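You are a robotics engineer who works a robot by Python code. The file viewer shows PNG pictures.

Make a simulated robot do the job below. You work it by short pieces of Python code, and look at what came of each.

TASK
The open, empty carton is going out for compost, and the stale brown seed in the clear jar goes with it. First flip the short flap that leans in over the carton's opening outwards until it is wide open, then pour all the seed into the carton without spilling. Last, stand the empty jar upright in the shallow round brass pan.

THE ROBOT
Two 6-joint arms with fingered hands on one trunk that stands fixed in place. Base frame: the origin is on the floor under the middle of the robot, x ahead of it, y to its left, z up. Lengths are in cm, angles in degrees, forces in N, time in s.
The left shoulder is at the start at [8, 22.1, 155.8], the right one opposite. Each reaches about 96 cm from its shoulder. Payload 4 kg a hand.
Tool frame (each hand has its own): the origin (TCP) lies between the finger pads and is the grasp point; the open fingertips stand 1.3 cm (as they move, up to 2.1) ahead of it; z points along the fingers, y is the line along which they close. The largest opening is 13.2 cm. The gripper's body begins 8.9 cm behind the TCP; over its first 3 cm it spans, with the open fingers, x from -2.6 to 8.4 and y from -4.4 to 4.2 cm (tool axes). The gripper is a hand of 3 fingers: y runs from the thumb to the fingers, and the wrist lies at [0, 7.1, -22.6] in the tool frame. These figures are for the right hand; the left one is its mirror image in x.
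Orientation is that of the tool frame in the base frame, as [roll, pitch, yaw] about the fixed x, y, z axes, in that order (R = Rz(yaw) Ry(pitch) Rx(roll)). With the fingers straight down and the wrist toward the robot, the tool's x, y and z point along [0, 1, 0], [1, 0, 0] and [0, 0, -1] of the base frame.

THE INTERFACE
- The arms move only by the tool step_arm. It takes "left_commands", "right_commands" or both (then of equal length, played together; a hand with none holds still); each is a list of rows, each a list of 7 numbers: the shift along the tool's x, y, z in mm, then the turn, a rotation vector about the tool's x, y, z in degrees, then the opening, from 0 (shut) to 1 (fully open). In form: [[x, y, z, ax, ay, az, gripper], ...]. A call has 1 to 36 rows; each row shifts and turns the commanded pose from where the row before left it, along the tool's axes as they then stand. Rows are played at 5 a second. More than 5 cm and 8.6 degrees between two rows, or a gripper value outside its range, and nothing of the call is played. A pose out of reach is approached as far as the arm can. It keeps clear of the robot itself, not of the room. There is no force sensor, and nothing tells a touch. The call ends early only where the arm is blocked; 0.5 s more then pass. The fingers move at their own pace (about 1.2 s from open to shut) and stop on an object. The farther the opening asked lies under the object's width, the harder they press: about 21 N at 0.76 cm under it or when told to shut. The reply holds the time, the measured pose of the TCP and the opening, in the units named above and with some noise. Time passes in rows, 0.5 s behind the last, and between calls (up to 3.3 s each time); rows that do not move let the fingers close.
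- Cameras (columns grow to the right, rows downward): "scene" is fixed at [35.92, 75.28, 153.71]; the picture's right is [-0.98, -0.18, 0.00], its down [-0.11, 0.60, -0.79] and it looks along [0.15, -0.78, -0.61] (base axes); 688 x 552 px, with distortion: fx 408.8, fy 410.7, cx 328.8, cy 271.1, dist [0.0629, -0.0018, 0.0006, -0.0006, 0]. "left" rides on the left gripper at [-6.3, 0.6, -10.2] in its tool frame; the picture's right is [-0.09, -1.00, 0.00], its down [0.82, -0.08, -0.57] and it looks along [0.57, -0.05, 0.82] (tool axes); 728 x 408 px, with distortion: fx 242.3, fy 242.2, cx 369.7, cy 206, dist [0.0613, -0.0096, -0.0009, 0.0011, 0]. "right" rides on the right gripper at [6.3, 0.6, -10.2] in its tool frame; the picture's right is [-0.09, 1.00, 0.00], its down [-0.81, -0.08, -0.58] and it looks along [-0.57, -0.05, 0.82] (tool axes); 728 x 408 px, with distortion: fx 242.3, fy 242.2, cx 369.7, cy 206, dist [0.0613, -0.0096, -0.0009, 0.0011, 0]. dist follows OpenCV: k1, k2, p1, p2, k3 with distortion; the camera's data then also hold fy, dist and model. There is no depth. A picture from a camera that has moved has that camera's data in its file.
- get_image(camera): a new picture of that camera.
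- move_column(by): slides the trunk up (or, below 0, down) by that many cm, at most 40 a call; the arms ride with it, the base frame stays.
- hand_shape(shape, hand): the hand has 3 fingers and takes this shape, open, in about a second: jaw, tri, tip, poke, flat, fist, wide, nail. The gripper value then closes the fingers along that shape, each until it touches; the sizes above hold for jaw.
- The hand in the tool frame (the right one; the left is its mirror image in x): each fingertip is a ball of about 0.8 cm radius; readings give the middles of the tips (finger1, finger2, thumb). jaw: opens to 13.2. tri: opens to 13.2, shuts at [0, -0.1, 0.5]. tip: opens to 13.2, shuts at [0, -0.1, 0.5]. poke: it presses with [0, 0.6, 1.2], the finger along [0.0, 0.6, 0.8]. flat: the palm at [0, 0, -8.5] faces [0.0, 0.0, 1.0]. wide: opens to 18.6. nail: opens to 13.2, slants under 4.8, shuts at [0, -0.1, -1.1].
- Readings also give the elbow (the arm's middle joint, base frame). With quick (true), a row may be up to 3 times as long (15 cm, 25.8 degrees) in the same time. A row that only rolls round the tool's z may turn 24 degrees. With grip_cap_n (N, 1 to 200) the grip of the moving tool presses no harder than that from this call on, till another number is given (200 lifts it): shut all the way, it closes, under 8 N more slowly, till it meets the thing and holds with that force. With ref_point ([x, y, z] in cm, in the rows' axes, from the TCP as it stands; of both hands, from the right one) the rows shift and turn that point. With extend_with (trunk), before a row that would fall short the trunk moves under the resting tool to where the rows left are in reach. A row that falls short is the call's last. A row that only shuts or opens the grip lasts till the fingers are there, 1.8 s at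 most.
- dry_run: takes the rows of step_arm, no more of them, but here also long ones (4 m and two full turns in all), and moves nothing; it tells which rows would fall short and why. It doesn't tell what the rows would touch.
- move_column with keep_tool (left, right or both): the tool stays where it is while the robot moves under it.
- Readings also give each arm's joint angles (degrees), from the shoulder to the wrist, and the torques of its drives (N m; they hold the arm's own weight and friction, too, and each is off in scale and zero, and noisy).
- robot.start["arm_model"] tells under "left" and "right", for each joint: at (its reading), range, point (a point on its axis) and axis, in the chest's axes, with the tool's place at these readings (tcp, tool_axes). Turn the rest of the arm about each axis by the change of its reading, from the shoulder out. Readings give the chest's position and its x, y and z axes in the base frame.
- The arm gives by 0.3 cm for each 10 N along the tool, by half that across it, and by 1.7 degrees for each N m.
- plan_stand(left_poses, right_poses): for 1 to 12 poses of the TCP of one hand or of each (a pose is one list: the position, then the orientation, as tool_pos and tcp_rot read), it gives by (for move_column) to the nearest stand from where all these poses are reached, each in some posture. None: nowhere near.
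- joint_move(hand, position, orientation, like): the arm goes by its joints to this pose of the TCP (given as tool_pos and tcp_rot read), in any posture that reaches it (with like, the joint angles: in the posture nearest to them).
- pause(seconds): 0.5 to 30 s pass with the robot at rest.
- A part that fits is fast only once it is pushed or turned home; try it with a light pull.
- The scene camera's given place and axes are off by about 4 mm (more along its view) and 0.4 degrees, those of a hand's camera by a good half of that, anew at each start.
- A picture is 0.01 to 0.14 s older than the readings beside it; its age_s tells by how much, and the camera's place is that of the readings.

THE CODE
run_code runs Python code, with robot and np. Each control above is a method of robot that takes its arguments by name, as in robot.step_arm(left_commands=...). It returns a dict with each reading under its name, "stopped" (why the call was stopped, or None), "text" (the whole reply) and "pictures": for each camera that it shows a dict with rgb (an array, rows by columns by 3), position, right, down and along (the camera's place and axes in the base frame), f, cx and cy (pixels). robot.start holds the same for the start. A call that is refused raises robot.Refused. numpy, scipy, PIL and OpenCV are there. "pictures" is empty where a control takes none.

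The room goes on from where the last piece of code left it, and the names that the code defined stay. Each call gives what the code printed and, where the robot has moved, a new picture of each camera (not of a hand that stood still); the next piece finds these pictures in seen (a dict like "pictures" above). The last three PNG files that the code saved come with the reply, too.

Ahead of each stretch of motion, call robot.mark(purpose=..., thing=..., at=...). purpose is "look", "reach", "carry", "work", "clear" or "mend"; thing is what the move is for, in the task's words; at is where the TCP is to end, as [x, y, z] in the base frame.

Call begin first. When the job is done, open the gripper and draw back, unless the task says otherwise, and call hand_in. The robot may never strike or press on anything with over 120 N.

Request:
begin()

```text
The code runs in /workdir/runs/start0.
time_s: 0.0
left_tool_pos: [60.05, 22.1, 94.31]
left_tcp_rot: [-179.9, -0.1, 90.0]
left_opening: 13.2
left_shape: jaw
left_fingertips: [[-1.22, 7.39, 0.47], [1.26, 7.38, 0.5], [-0.03, -7.48, 0.34]]
left_joint angles: [0.0, 39.1, 0.0, 36.5, 0.0, -115.5, 0.0]
left_joint torques: [0.68, 17.29, -0.1, 5.48, 0.32, -0.53, 0.04]
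left_elbow: [34.75, 22.11, 129.02]
right_tool_pos: [31.71, -57.48, 93.97]
right_tcp_rot: [-179.9, 0.0, 90.0]
right_opening: 13.17
right_shape: jaw
right_fingertips: [[1.21, 7.41, 0.49], [-1.19, 7.42, 0.51], [-0.05, -7.49, 0.39]]
right_joint angles: [49.2, 13.4, 0.0, 77.2, -32.5, -115.2, -56.8]
right_joint torques: [-0.71, 12.68, -0.62, 6.71, -0.58, -0.17, -0.13]
right_elbow: [16.0, -31.39, 120.05]
trunk travel left (down, up): [-81.1, 2.9]
chest position: [0.33, -0.13, 155.77]
chest axes: [[1.0, 0.0, -0.0027], [0.0, 1.0, 0.0008], [0.0027, -0.0008, 1.0]]
at 0 s; pictures: scene, right, left
```

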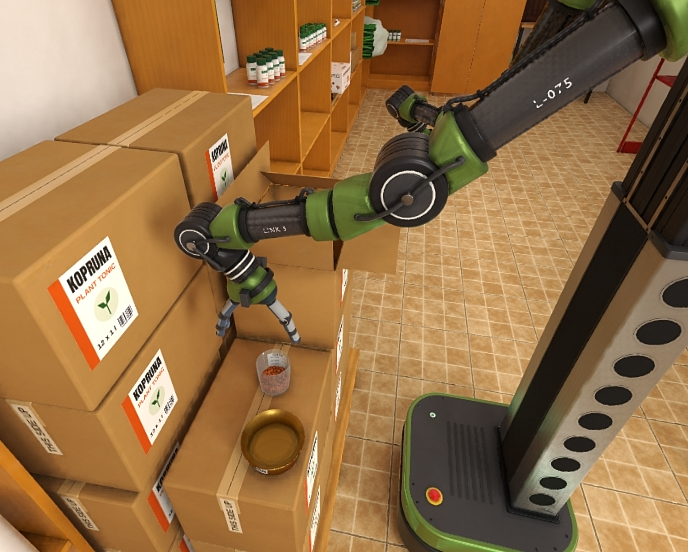

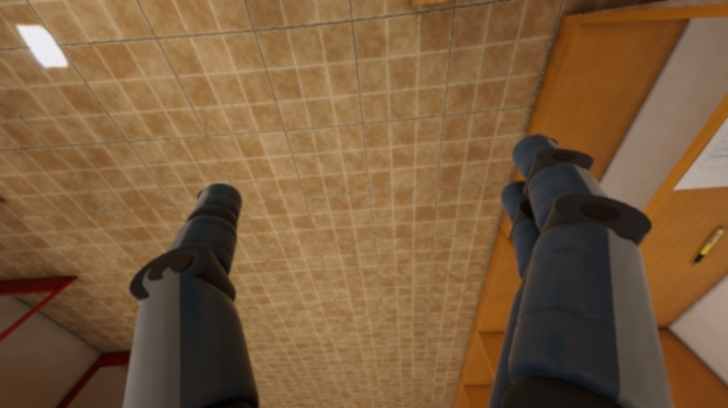

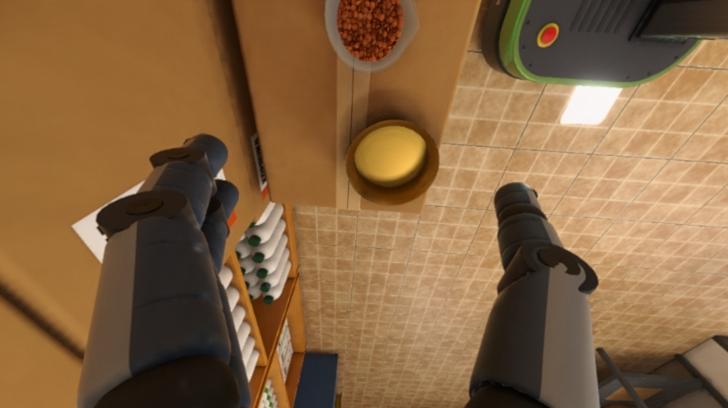

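```python
import pprint
s=robot.start
for k,v in s.items():
    if k!='pictures': print(k, v)
for k,p in s['pictures'].items():
    print(k,{a:(b if a!='rgb' else b.shape) for a,b in p.items()})
from PIL import Image
im=Image.fromarray(s['pictures']['scene']['rgb'])
im.crop((180,110,440,330)).resize((1300,1100),Image.LANCZOS).save('a.png')
im.crop((180,310,380,530)).resize((1000,1100),Image.LANCZOS).save('b.png')
Image.fromarray(s['pictures']['left']['rgb']).crop((220,0,500,230)).resize((1120,920),Image.LANCZOS).save('c.png')
```

```text
stopped None
text time_s: 0.0
left_tool_pos: [60.05, 22.1, 94.31]
left_tcp_rot: [-179.9, -0.1, 90.0]
left_opening: 13.2
left_shape: jaw
left_fingertips: [[-1.22, 7.39, 0.47], [1.26, 7.38, 0.5], [-0.03, -7.48, 0.34]]
left_joint angles: [0.0, 39.1, 0.0, 36.5, 0.0, -115.5, 0.0]
left_joint torques: [0.68, 17.29, -0.1, 5.48, 0.32, -0.53, 0.04]
left_elbow: [34.75, 22.11, 129.02]
right_tool_pos: [31.71, -57.48, 93.97]
right_tcp_rot: [-179.9, 0.0, 90.0]
right_opening: 13.17
right_shape: jaw
right_fingertips: [[1.21, 7.41, 0.49], [-1.19, 7.42, 0.51], [-0.05, -7.49, 0.39]]
right_joint angles: [49.2, 13.4, 0.0, 77.2, -32.5, -115.2, -56.8]
right_joint torques: [-0.71, 12.68, -0.62, 6.71, -0.58, -0.17, -0.13]
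right_elbow: [16.0, -31.39, 120.05]
trunk travel left (down, up): [-81.1, 2.9]
chest position: [0.33, -0.13, 155.77]
chest axes: [[1.0, 0.0, -0.0027], [0.0, 1.0, 0.0008], [0.0027, -0.0008, 1.0]]
time_s 0.0
left_tool_pos [60.05, 22.1, 94.31]
left_tcp_rot [-179.9, -0.1, 90.0]
left_opening 13.2
left_shape jaw
left_fingertips [[-1.22, 7.39, 0.47], [1.26, 7.38, 0.5], [-0.03, -7.48, 0.34]]
left_joint angles [0.0, 39.1, 0.0, 36.5, 0.0, -115.5, 0.0]
left_joint torques [0.68, 17.29, -0.1, 5.48, 0.32, -0.53, 0.04]
left_elbow [34.75, 22.11, 129.02]
right_tool_pos [31.71, -57.48, 93.97]
right_tcp_rot [-179.9, 0.0, 90.0]
right_opening 13.17
right_shape jaw
right_fingertips [[1.21, 7.41, 0.49], [-1.19, 7.42, 0.51], [-0.05, -7.49, 0.39]]
right_joint angles [49.2, 13.4, 0.0, 77.2, -32.5, -115.2, -56.8]
right_joint torques [-0.71, 12.68, -0.62, 6.71, -0.58, -0.17, -0.13]
right_elbow [16.0, -31.39, 120.05]
trunk travel left (down, up) [-81.1, 2.9]
chest position [0.33, -0.13, 155.77]
chest axes [[1.0, 0.0, -0.0027], [0.0, 1.0, 0.0008], [0.0027, -0.0008, 1.0]]
arm_model {'left': {'at': [-0.01, 39.1, 0.0, 36.51, -0.01, -115.53, -0.01], 'range': [[-107.0, 107.0], [-66.0, 124.0], [0.0, 0.0], [2.0, 147.0], [-164.0, 164.0], [-115.0, 115.0], [-172.0, 172.0]], 'point': [[7.56, 22.22, 10.38], [7.58, 22.21, 0.02], [14.7, 22.2, -8.7], [34.25, 22.19, -26.62], [43.93, 22.18, -32.99], [66.47, 22.17, -38.71], [61.99, 22.17, -44.09]], 'axis': [[-0.0027, 0.0008, 1.0], [-0.0001, -1.0, 0.0008], [0.0, 0.0, 0.0], [-0.0001, -1.0, 0.0008], [-0.9693, 0.0003, 0.2459], [-0.0002, -1.0, 0.0006], [0.6396, 0.0004, 0.7687]], 'slides': [False, False, False, False, False, False, False], 'tcp': [59.49, 22.16, -61.3], 'tool_axes': [[0.0003, 1.0, -0.0007], [1.0, -0.0003, 0.0042], [0.0042, -0.0007, -1.0]]}, 'right': {'at': [49.18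, 13.37, 0.0, 77.24, -32.47, -115.17, -56.84], 'range': [[-107.0, 107.0], [-66.0, 124.0], [0.0, 0.0], [2.0, 147.0], [-164.0, 164.0], [-115.0, 115.0], [-172.0, 172.0]], 'point': [[7.56, -21.95, 10.41], [7.58, -21.95, 0.05], [9.31, -23.93, -10.89], [15.76, -31.34, -35.52], [22.95, -39.65, -39.18], [38.15, -57.25, -38.88], [33.68, -57.27, -44.26]], 'axis': [[0.0027, -0.0008, -1.0], [-0.7567, -0.6537, -0.0015], [0.0, 0.0, 0.0], [-0.7567, -0.6537, -0.0015], [0.6537, -0.7567, 0.0129], [-0.6436, -0.5468, 0.5355], [-0.6384, -0.0025, -0.7697]], 'slides': [False, False, False, False, False, False, False], 'tcp': [31.21, -57.31, -61.48], 'tool_axes': [[-0.0015, 1.0, -0.002], [1.0, 0.0015, 0.0058], [0.0058, -0.002, -1.0]]}}
scene {'position': array([ 35.92,  75.28, 153.71]), 'right': array([-0.9829, -0.1841,  0.    ]), 'down': array([-0.1118,  0.5968, -0.7946]), 'along': array([ 0.1463, -0.781 , -0.6072]), 'f': 408.8, 'cx': 328.8, 'cy': 271.1, 'fy': 410.7, 'dist': array([ 0.0629, -0.0018,  0.0006, -0.0006,  0.    ]), 'model': 'radial', 'age_s': 0.04, 'rgb': (552, 688, 3)}
right {'position': array([ 32.36, -51.14, 104.14]), 'right': array([ 9.957e-01, -9.230e-02,  7.000e-04]), 'down': array([-0.0758, -0.8137,  0.5762]), 'along': array([-0.0527, -0.5738, -0.8173]), 'f': 242.3, 'cx': 369.7, 'cy': 206.0, 'fy': 242.2, 'dist': array([ 0.0613, -0.0096, -0.0009,  0.0011,  0.    ]), 'model': 'radial', 'age_s': 0.022, 'rgb': (408, 728, 3)}
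left {'position': array([ 60.63,  15.63, 104.44]), 'right': array([-0.9957, -0.0926,  0.0013]), 'down': array([-0.0749,  0.8139,  0.576 ]), 'along': array([-0.0545,  0.5735, -0.8174]), 'f': 242.3, 'cx': 369.7, 'cy': 206.0, 'fy': 242.2, 'dist': array([ 0.0613, -0.0096, -0.0009,  0.0011,  0.    ]), 'model': 'radial', 'age_s': 0.031, 'rgb': (408, 728, 3)}
at 0 s; pictures: a.png, b.png, c.png
```

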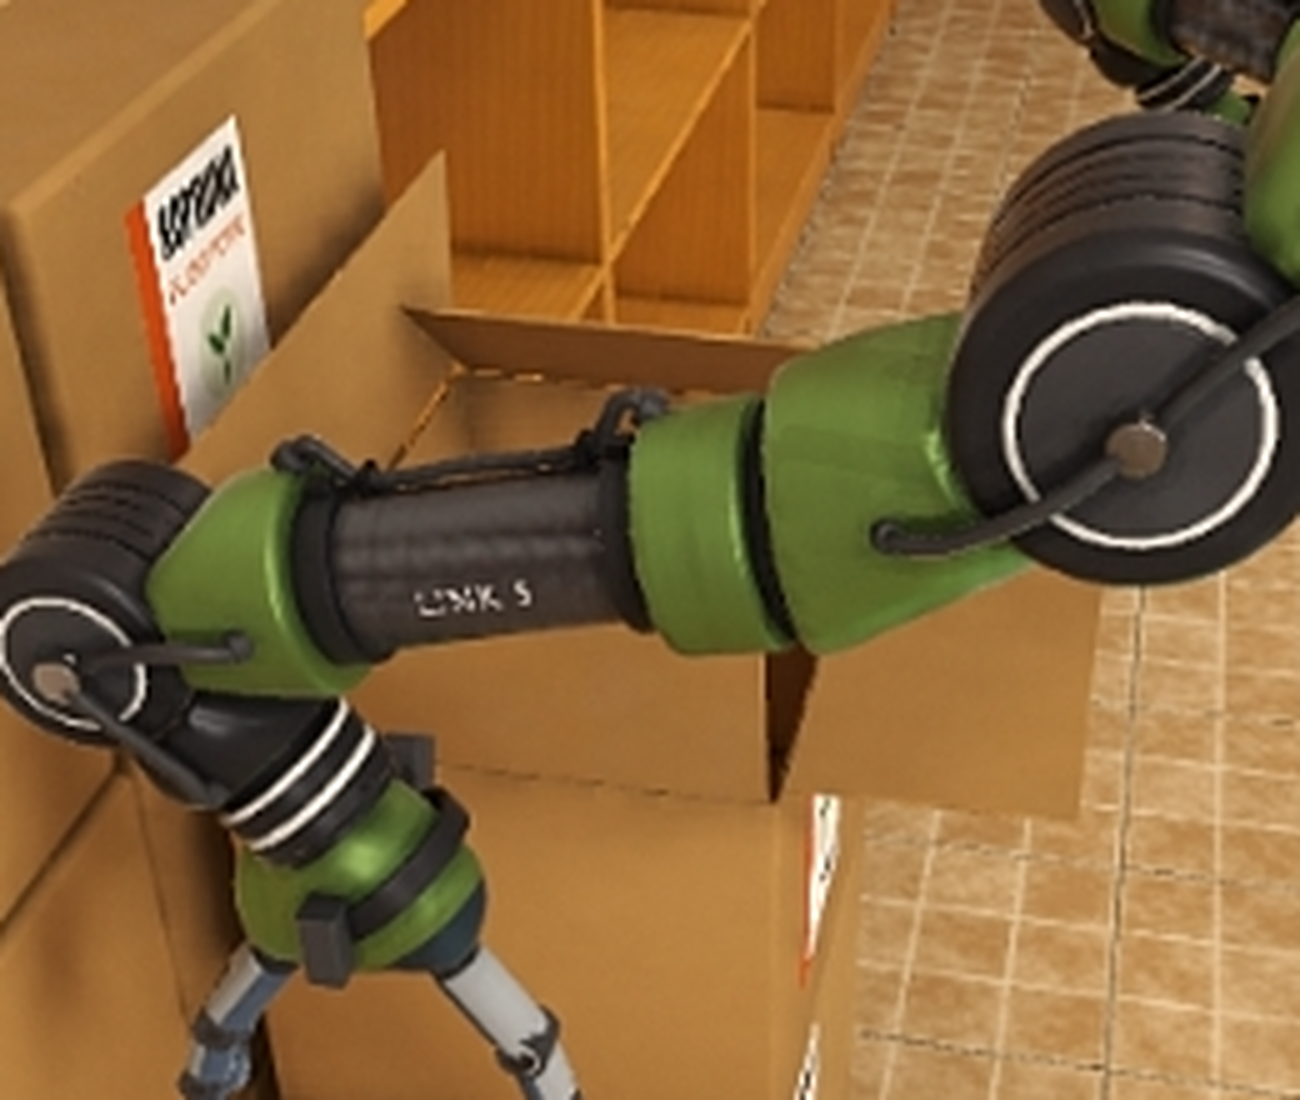

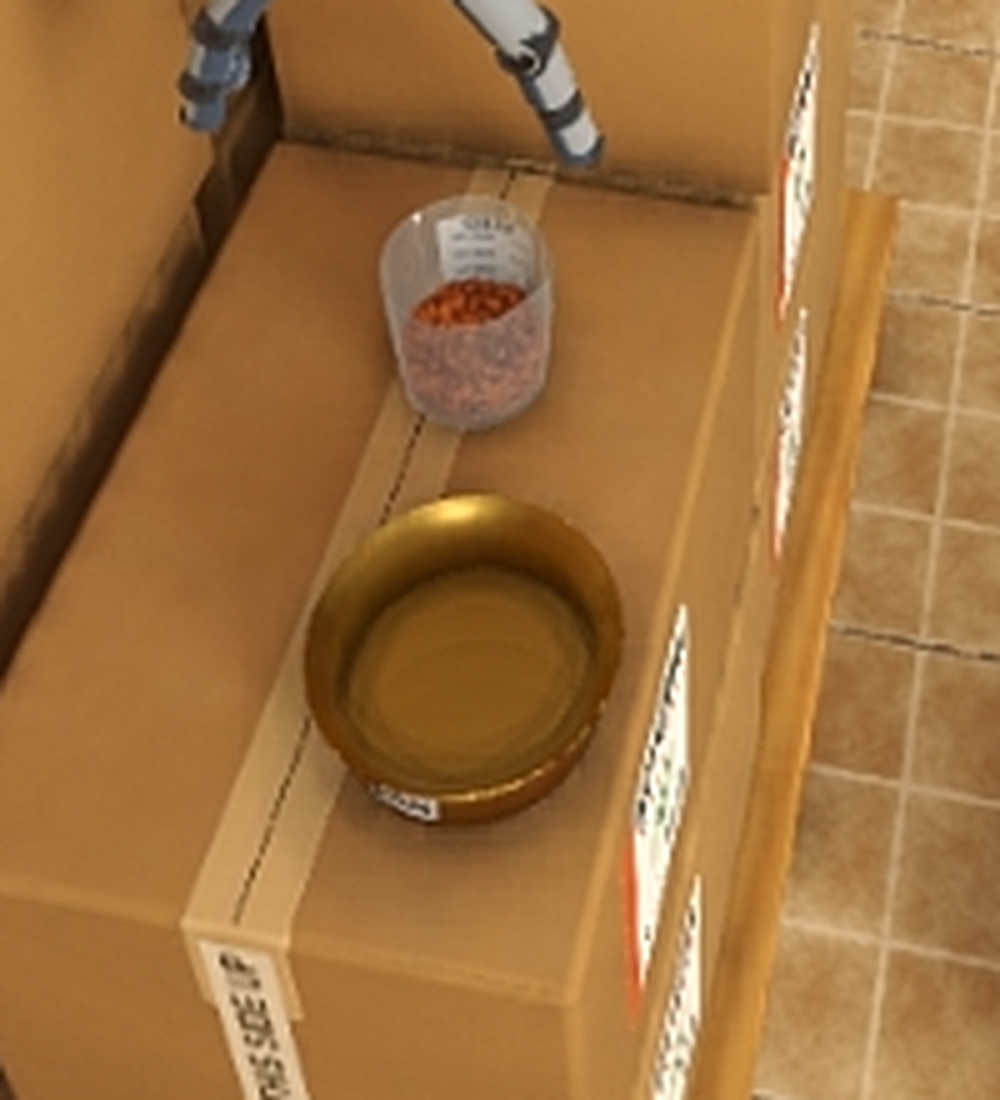

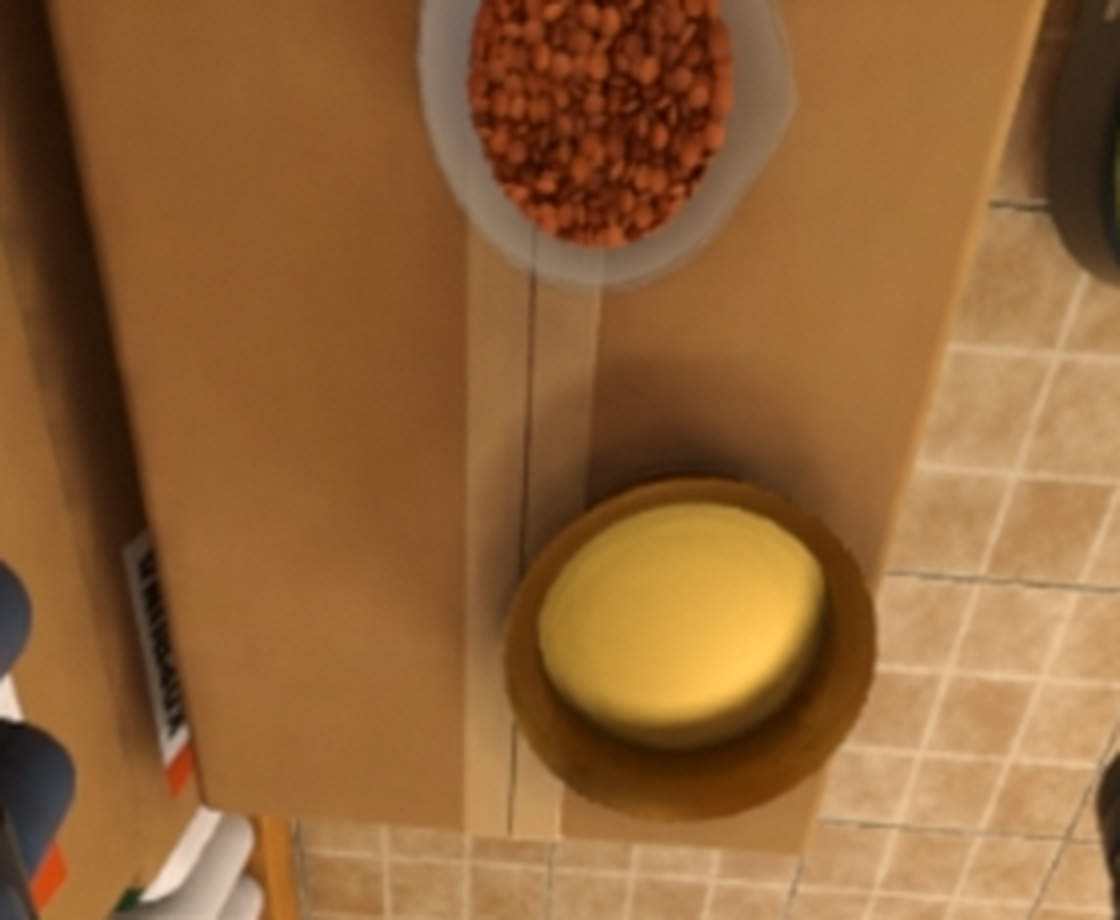

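```python
import cv2
from scipy.spatial.transform import Rotation as Rot
np.set_printoptions(precision=2,suppress=True)
def KD(p):
    return np.array([[p['f'],0,p['cx']],[0,p.get('fy',p['f']),p['cy']],[0,0,1]]), np.array(p.get('dist',np.zeros(5)),float)
def CR(p):
    M=np.array([p['right'],p['down'],p['along']],float)
    u,_,vt=np.linalg.svd(M); return u@vt
def ray(p,uv):
    K,D=KD(p)
    n=cv2.undistortPointsIter(np.array([[uv]],float),K,D,None,None,(cv2.TERM_CRITERIA_COUNT|cv2.TERM_CRITERIA_EPS,100,1e-9))[0,0]
    d=CR(p).T@np.array([n[0],n[1],1.]); return np.array(p['position'],float), d/np.linalg.norm(d)
def proj(p,P):
    K,D=KD(p); P=np.atleast_2d(np.array(P,float))
    c=(P-p['position'])@CR(p).T
    return cv2.projectPoints(c,np.zeros(3),np.zeros(3),K,D)[0][:,0]
def onp(p,uv,ax,val):
    o,d=ray(p,uv); return o+d*(val-o[ax])/d[ax]
def onz(p,uv,z): return onp(p,uv,2,z)
def tri(*obs):
    A=np.zeros((3,3));b=np.zeros(3);rs=[]
    for p,uv in obs:
        o,d=ray(p,uv);M=np.eye(3)-np.outer(d,d);A+=M;b+=M@o;rs.append((o,M))
    X=np.linalg.solve(A,b); return X,[round(float(np.linalg.norm(M@(X-o))),2) for o,M in rs]
def crop(p,box,sc,name,grid=0,pts=None):
    from PIL import ImageDraw
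    im=Image.fromarray(p['rgb']).crop(box).resize((int((box[2]-box[0])*sc),int((box[3]-box[1])*sc)),Image.BICUBIC)
    dr=ImageDraw.Draw(im)
    if grid:
        for x in range((box[0]//grid+1)*grid,box[2],grid):
            X=(x+.5-box[0])*sc; dr.line([(X,0),(X,8)],fill='cyan'); dr.text((X-8,10),str(x),fill='cyan')
        for y in range((box[1]//grid+1)*grid,box[3],grid):
            Y=(y+.5-box[1])*sc; dr.line([(0,Y),(8,Y)],fill='cyan'); dr.text((10,Y-5),str(y),fill='cyan')
    if pts is not None:
        for u,v in proj(p,pts):
            X=(u+.5-box[0])*sc;Y=(v+.5-box[1])*sc
            dr.ellipse([X-1.5,Y-1.5,X+1.5,Y+1.5],fill='lime')
    im.save(name)
S0=s['pictures']['scene'];L0=s['pictures']['left'];R0=s['pictures']['right']
fb=lambda x,y:(180+x/5-.5,310+y/5-.5)
fa=lambda x,y:(180+x/5-.5,110+y/5-.5)
fc=lambda x,y:(220+x/4-.5,y/4-.5)
print('box corner near',tri((S0,fb(572,1000)),(L0,fc(808,850))))
print('tape seam end',tri((S0,fb(236,925)),(L0,fc(511,836))))
print('tape end1',tri((S0,fb(186,920)),(L0,fc(466,832))))
print('tape end2',tri((S0,fb(290,945)),(L0,fc(560,840))))
print('pan centre',tri((S0,fb(465,648)),(L0,fc(690,645))))
```

```text
box corner near (array([48.94, 41.06, 68.97]), [0.18, 0.18])
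tape seam end (array([62.41, 41.06, 69.59]), [0.2, 0.2])
tape end1 (array([64.43, 41.15, 69.43]), [0.22, 0.22])
tape end2 (array([60.19, 41.27, 69.31]), [0.16, 0.16])
pan centre (array([56.27, 30.07, 72.34]), [0.24, 0.24])
at 0 s; pictures: none, as the robot has not moved
```

```python
zt=69.3
for n,uv in dict(fl=(282,142),fr=(755,210),nr=(572,1000),nl=(0,885),seam=(514,172)).items(): print(n,onz(S0,fb(*uv),zt))
for n,uv in dict(nl=(205,805),nr=(808,850),l=(50,0),r=(1042,0)).items(): print('L',n,onz(L0,fc(*uv),zt))
from scipy.optimize import least_squares
def fitcirc(obs,x0):
    def res(x):
        r=[]
        for p,uvs in obs:
            for uv in uvs:
                P=onz(p,uv,x[2]); r.append(np.hypot(*(P[:2]-x[:2]))-x[3])
        return r
    o=least_squares(res,x0); return o.x,np.round(o.fun,2)
panS=[fb(*u) for u in [(306,660),(330,580),(390,520),(470,494),(550,510),(606,565),(624,630),(606,700),(545,775),(450,803),(370,780),(320,720)]]
panL=[fc(*u) for u in [(504,660),(530,570),(600,505),(700,478),(790,505),(850,570),(877,650),(850,735),(770,800),(680,820),(590,795),(525,730)]]
print('pan',fitcirc([(S0,panS),(L0,panL)],[56,30,73,7]))
jarS=[fb(*u) for u in [(380,265),(395,228),(430,203),(470,196),(515,208),(545,240),(552,265),(400,310),(440,328)]]
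jarL=[fc(*u) for u in [(420,40),(428,130),(470,220),(530,272),(600,290),(660,275),(422,0)]]
print('jar',fitcirc([(S0,jarS),(L0,jarL)],[58,14,80,4.5]))
crop(S0,(245,340,305,405),16,'a.png',10)
crop(L0,(310,0,430,85),10,'b.png',10)
crop(S0,(200,230,410,370),6,'c.png',10)
```

```text
fl [76.12  1.52 69.3 ]
fr [49.25  1.62 69.3 ]
nr [49.06 41.27 69.3 ]
nl [72.49 41.11 69.3 ]
seam [62.79  1.36 69.3 ]
L nl [75.46 40.76 69.3 ]
L nr [48.88 40.75 69.3 ]
L l [75.56 14.63 69.3 ]
L r [49.   12.11 69.3 ]
pan (array([56.21, 30.38, 73.54,  6.54]), array([ 0.11,  0.23,  0.32,  0.29,  0.13, -0.04, -0.01, -0.01,  0.29,
        0.26,  0.14,  0.01, -0.17, -0.13, -0.12, -0.06, -0.18, -0.31,
       -0.01,  0.08, -0.06, -0.14, -0.3 , -0.3 ]))
jar (array([60.69, 14.81, 78.15,  3.91]), array([ 0.08,  0.18,  0.18,  0.03, -0.16, -0.1 ,  0.18,  0.04,  0.08,
       -0.16, -0.07, -0.02, -0.02, -0.02, -0.06, -0.14]))
at 0 s; pictures: a.png, b.png, c.png
```

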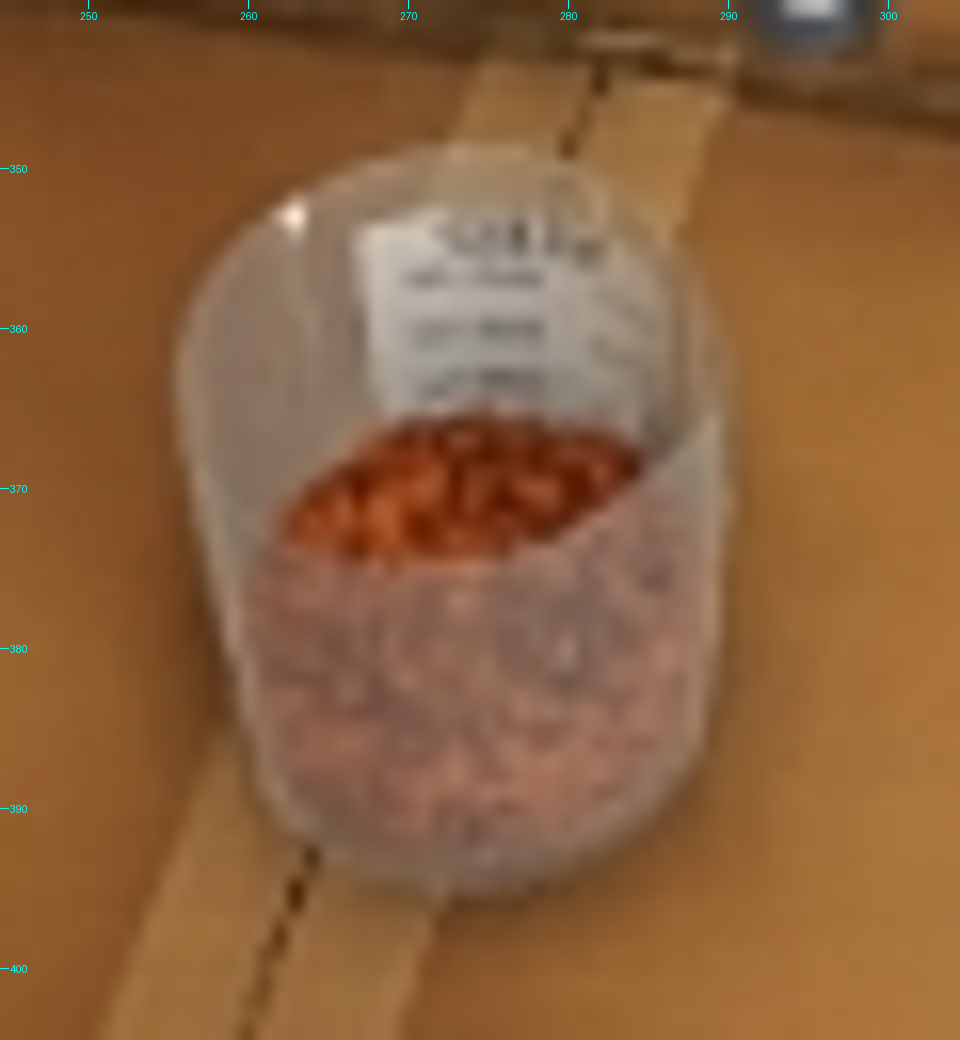

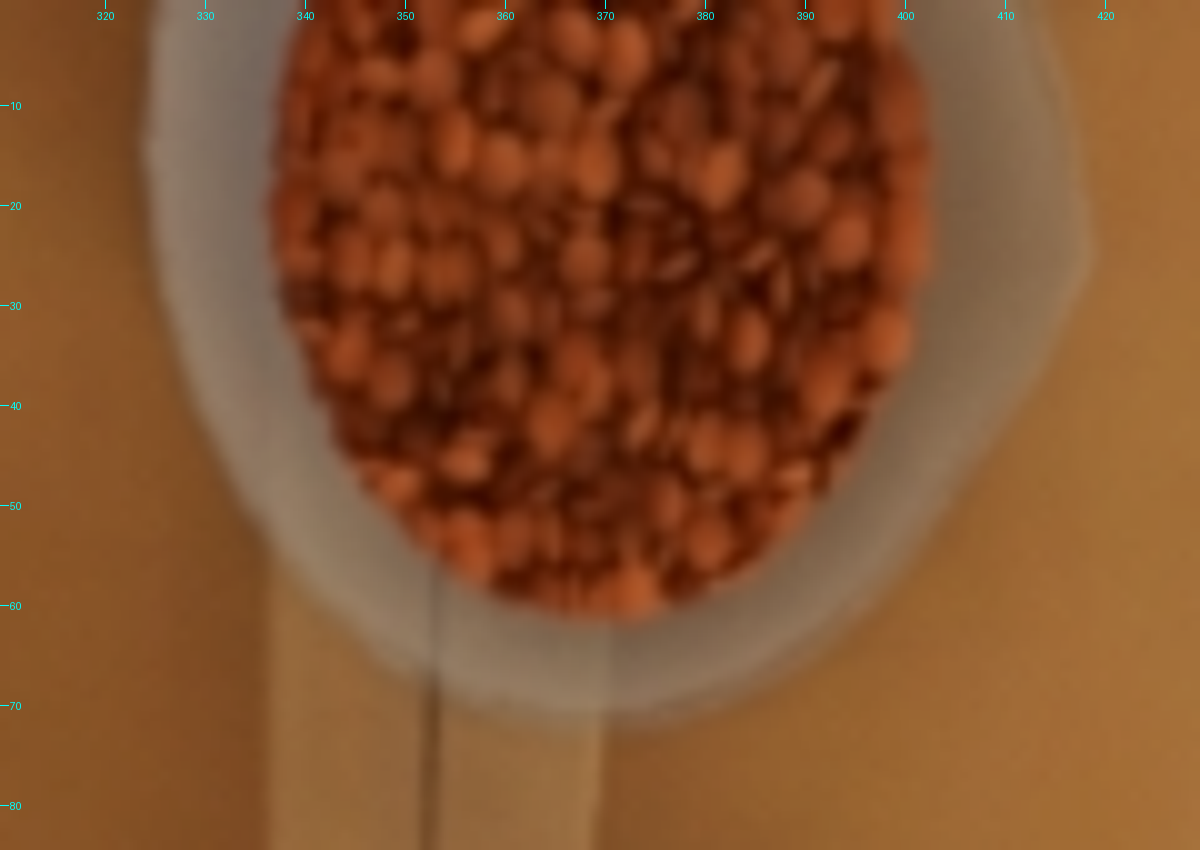

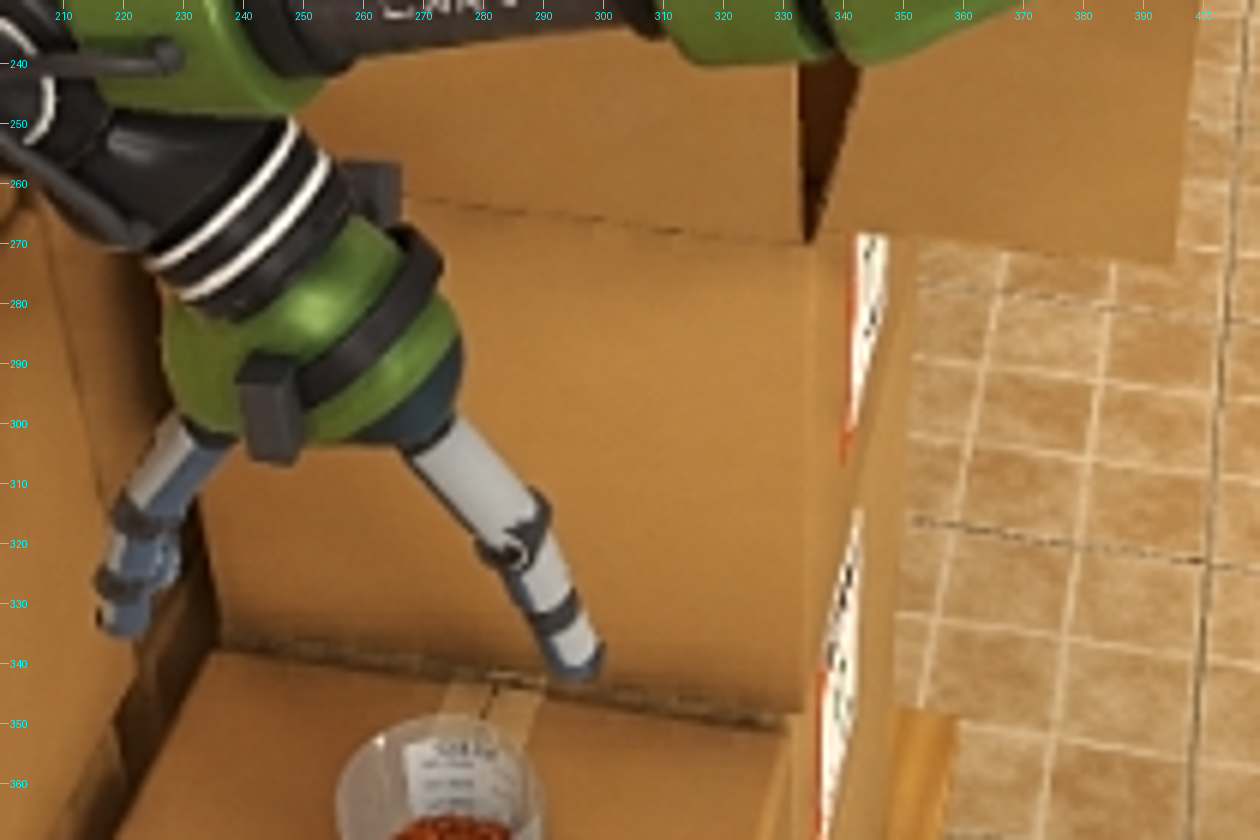

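```python
for n,uv in dict(bl=(236,336),br=(333,348.5)).items(): print(n,onz(S0,uv,zt))
for y in (0,0.5,1):
    print(y,'top near corner',onp(S0,(334,270),1,y),'hinge',onp(S0,(268,262.3),1,y),'near flap corner',onp(S0,(395.5,273),1,y))
zr=onp(S0,(334,270),1,.5)[2]
print('far corner',onz(S0,fa(462,372),zr), onz(S0,fa(395,465),zr), onz(S0,fa(600,385),zr))
for y in (-39,-38,-40):
  print('far long flap corner',onp(S0,fa(444,150),1,y))
for x in (74,75,76):
  print('far short flap tip', onp(S0,fa(402,307),0,x))
for x in (48,49):
  print('left short flap edge', onp(S0,fa(765,655),0,x))
print('big box top corner', onp(S0,fa(10,215),0,77), onp(S0,fa(362,10),0,77))
crop(S0,(200,130,350,220),9,'a.png',10)
crop(S0,(300,200,420,290),10,'b.png',10)
```

```text
bl [76.35  0.84 69.3 ]
br [48.77  0.45 69.3 ]
0 top near corner [48.78  0.   95.68] hinge [64.86  0.   95.74] near flap corner [34.58  0.   96.82]
0.5 top near corner [48.69  0.5  96.07] hinge [64.67  0.5  96.13] near flap corner [34.59  0.5  97.19]
1 top near corner [48.61  1.   96.45] hinge [64.47  1.   96.51] near flap corner [34.6   1.   97.57]
far corner [ 76.11 -40.47  96.07] [ 76.37 -27.74  96.07] [ 67.01 -40.34  96.07]
far long flap corner [ 75.41 -39.   110.8 ]
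far long flap corner [ 75.07 -38.   111.17]
far long flap corner [ 75.76 -40.   110.42]
far short flap tip [ 74.   -25.51 107.05]
far short flap tip [ 75.   -28.15 105.83]
far short flap tip [ 76.  -30.8 104.6]
left short flap edge [ 48.     6.71 108.28]
left short flap edge [ 49.     1.04 104.52]
big box top corner [ 77.     6.32 124.08] [ 77.   -32.52 120.39]
at 0 s; pictures: a.png, b.png
```

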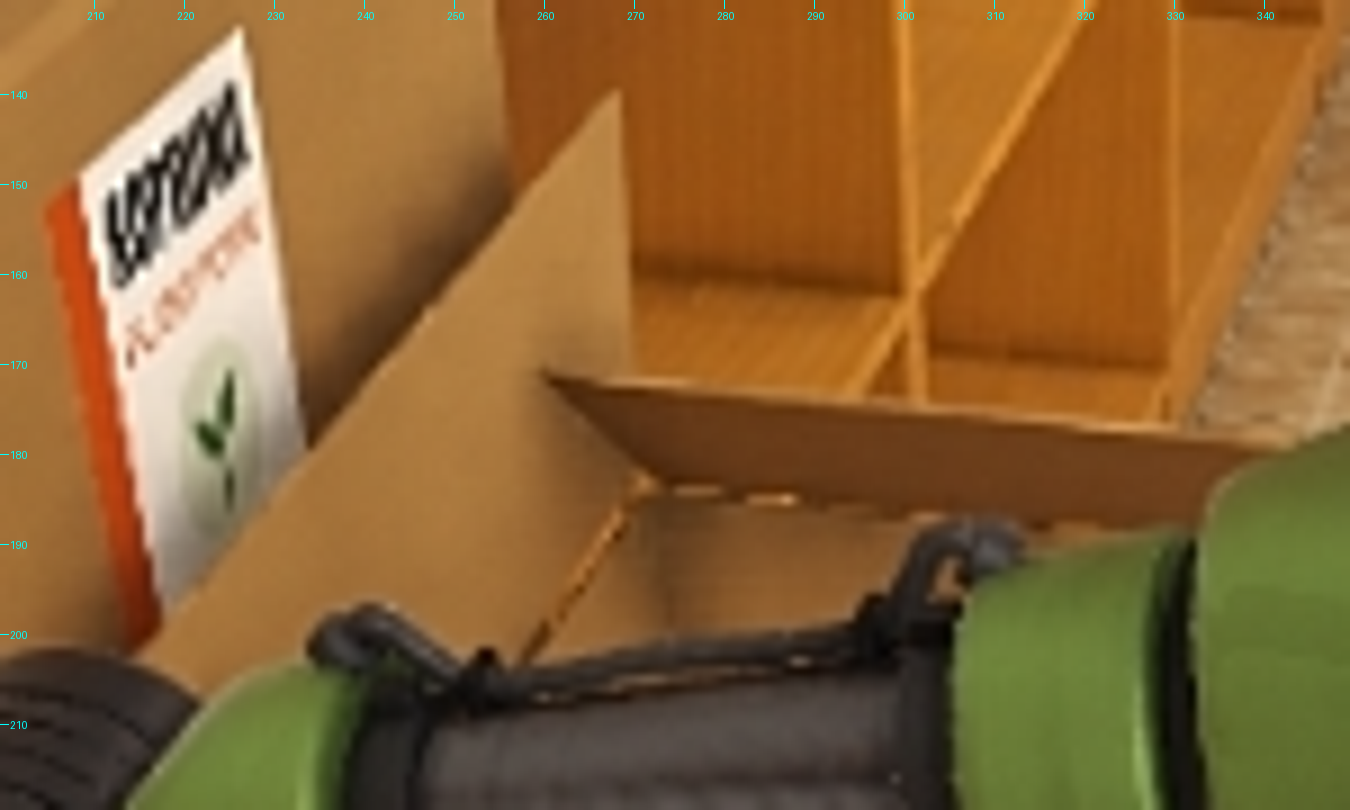

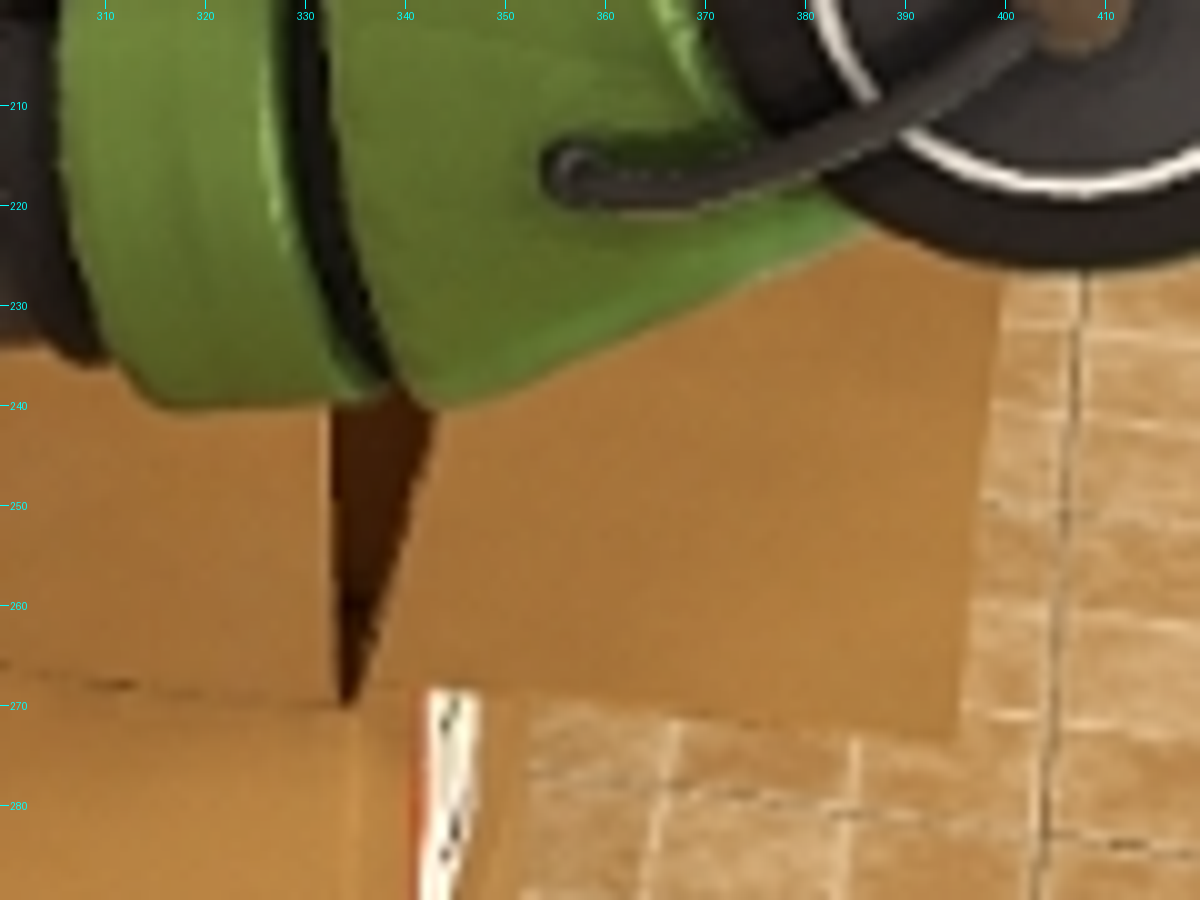

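```python
AM=s['arm_model']
IDX=[0,1,3,4,5,6]
def fk(hand,q,chest=None,full=False):
    m=AM[hand]; R=np.eye(3);t=np.zeros(3);pts=[]
    for i in range(7):
        a=np.array(m['axis'][i]);p=np.array(m['point'][i])
        pts.append(R@p+t)
        if np.linalg.norm(a)<.5: continue
        Ri=Rot.from_rotvec(a/np.linalg.norm(a)*np.radians(q[i]-m['at'][i])).as_matrix()
        t=R@(p-Ri@p)+t; R=R@Ri
    P=R@np.array(m['tcp'])+t; T=R@np.array(m['tool_axes']).T
    C=np.array(s['chest axes']).T; c=np.array(chest if chest is not None else s['chest position'],float)
    if full: return C@P+c,C@T,[C@x+c for x in pts]
    return C@P+c,C@T
def ik(hand,P,R,q0,chest=None):
    rg=np.array(AM[hand]['range'])[IDX]
    def ex(x):
        q=np.zeros(7);q[IDX]=x;return q
    def res(x):
        p,r=fk(hand,ex(x),chest)
        return np.r_[p-P,30*Rot.from_matrix(r@R.T).as_rotvec()]
    x0=np.clip(np.array(q0,float)[IDX],rg[:,0]+.01,rg[:,1]-.01)
    o=least_squares(res,x0,bounds=(rg[:,0]-1e-3,rg[:,1]+1e-3),max_nfev=60)
    return ex(o.x),np.linalg.norm(o.fun)
def RE(rpy): return Rot.from_euler('xyz',rpy,degrees=True).as_matrix()
def ER(R): return Rot.from_matrix(R).as_euler('xyz',degrees=True)
def RV(ax,deg):
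    ax=np.array(ax,float); return Rot.from_rotvec(ax/np.linalg.norm(ax)*np.radians(deg)).as_matrix()
X,Y,Z=np.eye(3)
def shake(hand,yaw,pitch,roll=0):
    # handshake orientation, camera up; pitch>0 down; roll about the fingers
    B=np.array([Z,-Y,X]).T if hand=='right' else np.array([-Z,Y,X]).T
    return RV(Z,yaw)@RV(Y,pitch)@RV(X,roll)@B
print(fk('left',s['left_joint angles']),fk('right',s['right_joint angles']))
print('shelf floor corner',onz(R0,(565,15),0),onz(R0,(460,385),0),onz(R0,(728,5),0),'pallet',onz(R0,(450,3),12),onz(R0,(413,5),12))
print('shelf in scene',onz(S0,(331,178),0),onz(S0,(363,95),0))
print('spout',onz(L0,(418.5,24),78.15))
for yaw,pitch,roll in [(0,30,0),(-20,30,0),(-30,35,0),(-20,45,0)]:
    R=shake('right',yaw,pitch,roll)
    for P in [(50,-22,106),(56,-35,108),(55,-45,102)]:
        q,e=ik('right',np.array(P,float),R,[0,20,0,80,0,-30,0]);print(yaw,pitch,P,q,round(e,2))
```

```text
(array([59.66, 22.09, 94.32]), array([[-0.,  1.,  0.],
       [ 1.,  0.,  0.],
       [ 0.,  0., -1.]])) (array([ 31.36, -57.41,  94.17]), array([[-0.,  1.,  0.],
       [ 1.,  0., -0.],
       [-0.,  0., -1.]]))
shelf floor corner [ 95.91 -54.42   0.  ] [  96.89 -356.64    0.  ] [144.33 -58.09  -0.  ] pallet [ 55.68 -47.5   12.  ] [ 45.24 -46.8   12.  ]
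shelf in scene [  95.69 -254.35    0.  ] [  99.81 -521.87    0.  ]
spout [56.51 14.86 78.15]
0 30 (50, -22, 106) [ 17.2  -22.31   0.   114.73  63.65 -64.71  34.62] 0.0
0 30 (56, -35, 108) [ 34.99  -5.09   0.   103.42  65.98 -83.25  32.31] 0.0
0 30 (55, -45, 102) [ 47.43   4.52   0.    82.79  67.44 -90.37  17.28] 0.0
-20 30 (50, -22, 106) [ -0.36 -25.89   0.   117.07  42.9  -33.11  62.91] 0.0
-20 30 (56, -35, 108) [ 25.23 -12.19   0.   110.14  56.57 -57.09  46.88] 0.0
-20 30 (55, -45, 102) [ 41.    -4.58   0.    92.89  66.1  -66.42  28.76] 0.0
-30 35 (50, -22, 106) [ -8.12 -23.74   0.   118.45  13.05 -31.63  99.73] 0.0
-30 35 (56, -35, 108) [ 18.93 -12.07   0.   112.8   41.88 -49.86  67.34] 0.0
-30 35 (55, -45, 102) [ 35.7   -6.3    0.    97.41  57.34 -56.49  44.69] 0.0
-20 45 (50, -22, 106) [  2.53 -20.55   0.   121.27  34.16 -53.38  81.72] 0.0
-20 45 (56, -35, 108) [ 24.68  -6.     0.   112.17  46.24 -71.49  67.13] 0.0
-20 45 (55, -45, 102) [ 39.08   0.04   0.    95.77  54.03 -75.78  49.43] 0.0
at 0 s; pictures: none, as the robot has not moved
```

```python
from scipy.interpolate import CubicSpline, PchipInterpolator
from scipy.spatial.transform import RotationSpline, Slerp
cmd={h:[np.array(s[h+'_tool_pos'],float),RE(s[h+'_tcp_rot']),1.0] for h in ('left','right')}
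last=dict(s)
def path(hand,wps,vmax=3.5,wmax=7.0,ease=2.5,start=None,n=None):
    """wps: list of (P,R,g). smooth path through them; returns list of poses, one per row"""
    st=start or cmd[hand]
    W=[st]+list(wps)
    Ps=np.array([w[0] for w in W],float);Rs=Rot.from_matrix(np.array([w[1] for w in W]));G=[w[2] for w in W]
    seg=[max(np.linalg.norm(Ps[i+1]-Ps[i])/vmax,np.degrees((Rs[i].inv()*Rs[i+1]).magnitude())/wmax,1e-3) for i in range(len(W)-1)]
    u=np.r_[0,np.cumsum(seg)]
    fp=PchipInterpolator(u,Ps) if len(W)>2 else (lambda t:Ps[0]+np.outer(np.atleast_1d(t)/u[-1],Ps[1]-Ps[0]))
    fr=Slerp(u,Rs)
    uu=np.linspace(0,u[-1],600);pp=fp(uu);rr=fr(uu)
    c=np.maximum(np.linalg.norm(np.diff(pp,axis=0),axis=1)/vmax,np.degrees((rr[:-1].inv()*rr[1:]).magnitude())/wmax)+1e-9
    c=np.r_[0,np.cumsum(c)]
    N=n or int(np.ceil(c[-1]+ease))
    tt=np.linspace(0,N,N*50+1);e=min(ease,N/2)
    v=np.minimum(1,np.minimum(tt,N-tt)/e) if e>0 else np.ones_like(tt)
    sv=np.r_[0,np.cumsum((v[1:]+v[:-1])/2)];sv=sv/sv[-1]*c[-1]
    us=np.clip(np.interp(sv[50::50],c,uu),0,u[-1])
    return [(p,r,float(np.interp(t,u,G))) for p,r,t in zip(fp(us),fr(us).as_matrix(),us)]
def rows(hand,poses,start=None):
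    P,R,_=start or cmd[hand];out=[]
    for p,r,g in poses:
        out.append([*map(float,10*R.T@(p-P)),*map(float,np.degrees(Rot.from_matrix(R.T@r).as_rotvec())),float(np.clip(g,0,1))]);P,R=p,r
    return out
def check(hand,poses,q0=None,chest=None,every=1):
    q=np.array(q0 if q0 is not None else last[hand+'_joint angles'],float)
    for i,(p,r,g) in enumerate(poses):
        qn,e=ik(hand,p,r,q,chest if chest is not None else last['chest position'])
        if i%every==0 or i==len(poses)-1:
            pts=fk(hand,qn,chest if chest is not None else last['chest position'],True)[2]
            print(i,p.round(1),'q',qn[IDX].round(0),'e %.2f dq %.0f'%(e,abs(qn-q).max()),'elb',pts[3].round(0),'wr',pts[5].round(0))
        q=qn
    return q
def go(hand,poses,**kw):
    global last
    r=robot.step_arm(**{hand+'_commands':rows(hand,poses)},**kw)
    last=r; cmd[hand]=list(poses[-1])
    Pm=np.array(r[hand+'_tool_pos']);Rm=RE(r[hand+'_tcp_rot'])
    print('t',r['time_s'],'stopped',r['stopped'],'pos',Pm,'err',Pm-cmd[hand][0],'ang err',np.degrees(Rot.from_matrix(Rm@cmd[hand][1].T).as_rotvec()),'open',r[hand+'_opening'])
    print('q',r[hand+'_joint angles'],'tq',r[hand+'_joint torques'],'chest',r['chest position'])
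    return r
print('cam in scene',proj(S0,L0['position']),'block',[ (onp(S0,(244,297),1,y)-cmd['left'][0]) for y in (26,27,28.5)])
Rf=shake('right',-22,35,0)
R0r=cmd['right'][1]
sl=Slerp([0,1],Rot.from_matrix([R0r,Rf]))
print(np.degrees(Rot.from_matrix(R0r.T@Rf).magnitude()))
wp=[(np.array([33,-52,106.]),sl(.28).as_matrix(),1),(np.array([40,-34,112.]),sl(.65).as_matrix(),1),(np.array([54,-17,109.]),Rf,1)]
pz=path('right',wp)
check('right',pz)
for p,r,g in pz[::2]: print(p+r@[0,7.4,.5],p+r@[0,-7.5,.4])
print(robot.dry_run(right_commands=rows('right',pz))['text'])
```

```text
cam in scene [[260.77 275.15]] block [array([-0.21,  3.9 , 13.5 ]), array([-0.69,  4.9 , 14.43]), array([-1.42,  6.4 , 15.82])]
120.57133872067816
0 [ 31.7 -57.4  94.6] q [  49.   14.   77.  -32. -115.  -56.] e 0.64 dq 1 elb [ 16. -32. 120.] wr [ 38. -58. 117.]
1 [ 31.8 -57.1  96.4] q [  51.   13.   79.  -29. -115.  -56.] e 2.48 dq 3 elb [ 15. -32. 120.] wr [ 37. -58. 118.]
2 [ 31.9 -56.3  99. ] q [  54.   11.   84.  -24. -115.  -54.] e 5.31 dq 5 elb [ 14. -31. 120.] wr [ 35. -58. 119.]
3 [ 32.2 -55.2 101.6] q [  55.    8.   90.  -18. -115.  -50.] e 8.00 dq 6 elb [ 13. -29. 119.] wr [ 32. -58. 120.]
4 [ 32.5 -53.9 103.8] q [  57.    4.   96.  -11. -115.  -44.] e 10.18 dq 7 elb [ 11. -27. 119.] wr [ 30. -56. 121.]
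5 [ 32.9 -52.4 105.6] q [  57.   -0.  102.   -4. -115.  -36.] e 11.67 dq 8 elb [ 10. -25. 118.] wr [ 29. -54. 121.]
6 [ 33.3 -50.8 106.9] q [  56.   -5.  107.    4. -115.  -27.] e 12.40 dq 9 elb [  8. -23. 118.] wr [ 27. -51. 122.]
7 [ 34.1 -48.5 108.2] q [  54.   -9.  113.   13. -115.  -16.] e 12.48 dq 11 elb [  7. -20. 118.] wr [ 27. -48. 123.]
8 [ 35.  -45.8 109.4] q [  51.  -12.  119.   21. -115.   -3.] e 11.74 dq 12 elb [  5. -19. 118.] wr [ 26. -45. 124.]
9 [ 36.1 -42.8 110.5] q [  48.  -15.  123.   29. -115.    9.] e 10.17 dq 12 elb [  4. -18. 119.] wr [ 26. -43. 126.]
10 [ 37.3 -39.8 111.3] q [  45.  -16.  127.   36. -115.   20.] e 7.92 dq 11 elb [  3. -17. 119.] wr [ 27. -41. 127.]
11 [ 38.6 -36.8 111.8] q [  43.  -16.  130.   42. -115.   29.] e 5.07 dq 10 elb [  3. -17. 119.] wr [ 27. -40. 129.]
12 [ 40. -34. 112.] q [  41.  -16.  132.   47. -115.   37.] e 1.80 dq 8 elb [  3. -18. 119.] wr [ 27. -39. 130.]
13 [ 41.6 -31.2 112. ] q [  37.  -18.  133.   49. -109.   44.] e 0.00 dq 6 elb [  2. -17. 119.] wr [ 28. -37. 130.]
14 [ 43.5 -28.5 111.8] q [ 29. -21. 134.  48. -96.  50.] e 0.00 dq 13 elb [ -1. -17. 119.] wr [ 28. -33. 129.]
15 [ 45.6 -25.9 111.5] q [ 20. -23. 133.  45. -83.  56.] e 0.00 dq 14 elb [ -2. -18. 120.] wr [ 29. -30. 128.]
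16 [ 47.7 -23.4 111.1] q [ 11. -23. 131.  41. -69.  64.] e 0.00 dq 14 elb [ -3. -20. 120.] wr [ 30. -26. 126.]
17 [ 50.  -21.  110.5] q [  2. -22. 127.  34. -57.  74.] e 0.00 dq 12 elb [ -3. -22. 120.] wr [ 31. -23. 125.]
18 [ 52.1 -18.8 109.7] q [ -6. -20. 123.  26. -47.  85.] e 0.00 dq 11 elb [ -1. -23. 119.] wr [ 33. -19. 123.]
19 [ 53.5 -17.4 109.2] q [-10. -18. 120.  19. -41.  93.] e 0.00 dq 8 elb [  0. -24. 119.] wr [ 34. -17. 122.]
20 [ 54. -17. 109.] q [-12. -17. 119.  17. -39.  96.] e 0.00 dq 3 elb [  1. -24. 119.] wr [ 34. -17. 122.]
[ 39.12 -57.54  94.14] [ 24.22 -57.24  94.11]
[ 39.22 -57.54  99.15] [ 24.59 -54.94  98.02]
[ 39.37 -56.59 104.53] [ 25.73 -51.07 102.22]
[ 39.45 -54.82 108.08] [ 27.46 -46.55 104.92]
[ 40.03 -51.03 110.83] [ 30.27 -40.38 107.21]
[ 41.07 -46.02 112.73] [ 33.96 -33.46 109.03]
[ 42.34 -40.91 113.32] [ 38.21 -27.   109.96]
[ 44.31 -35.82 112.79] [ 43.32 -21.19 110.16]
[ 47.07 -30.75 111.58] [ 49.06 -16.07 109.97]
[ 50.22 -25.95 109.69] [ 54.78 -11.77 109.24]
[ 51.61 -24.01 108.71] [ 57.11 -10.17 108.77]
right hand would fall short: row 1, 2, 3, 4, 5, 6, 7, 8, 9, 10, 11, 12, 13 (row 1: joint 5 at its end (1 is at the shoulder); short by 0.6 cm and 1.0 degrees; another posture of the arm reaches the last pose; with extend_with the robot looks for a place from which the rows are in reach)
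right fingertips at the last pose, as now bent (base frame): [[52.0, -24.1, 109.9], [50.8, -23.6, 107.9], [56.9, -10.0, 109.0]]
at 0 s; pictures: scene
```

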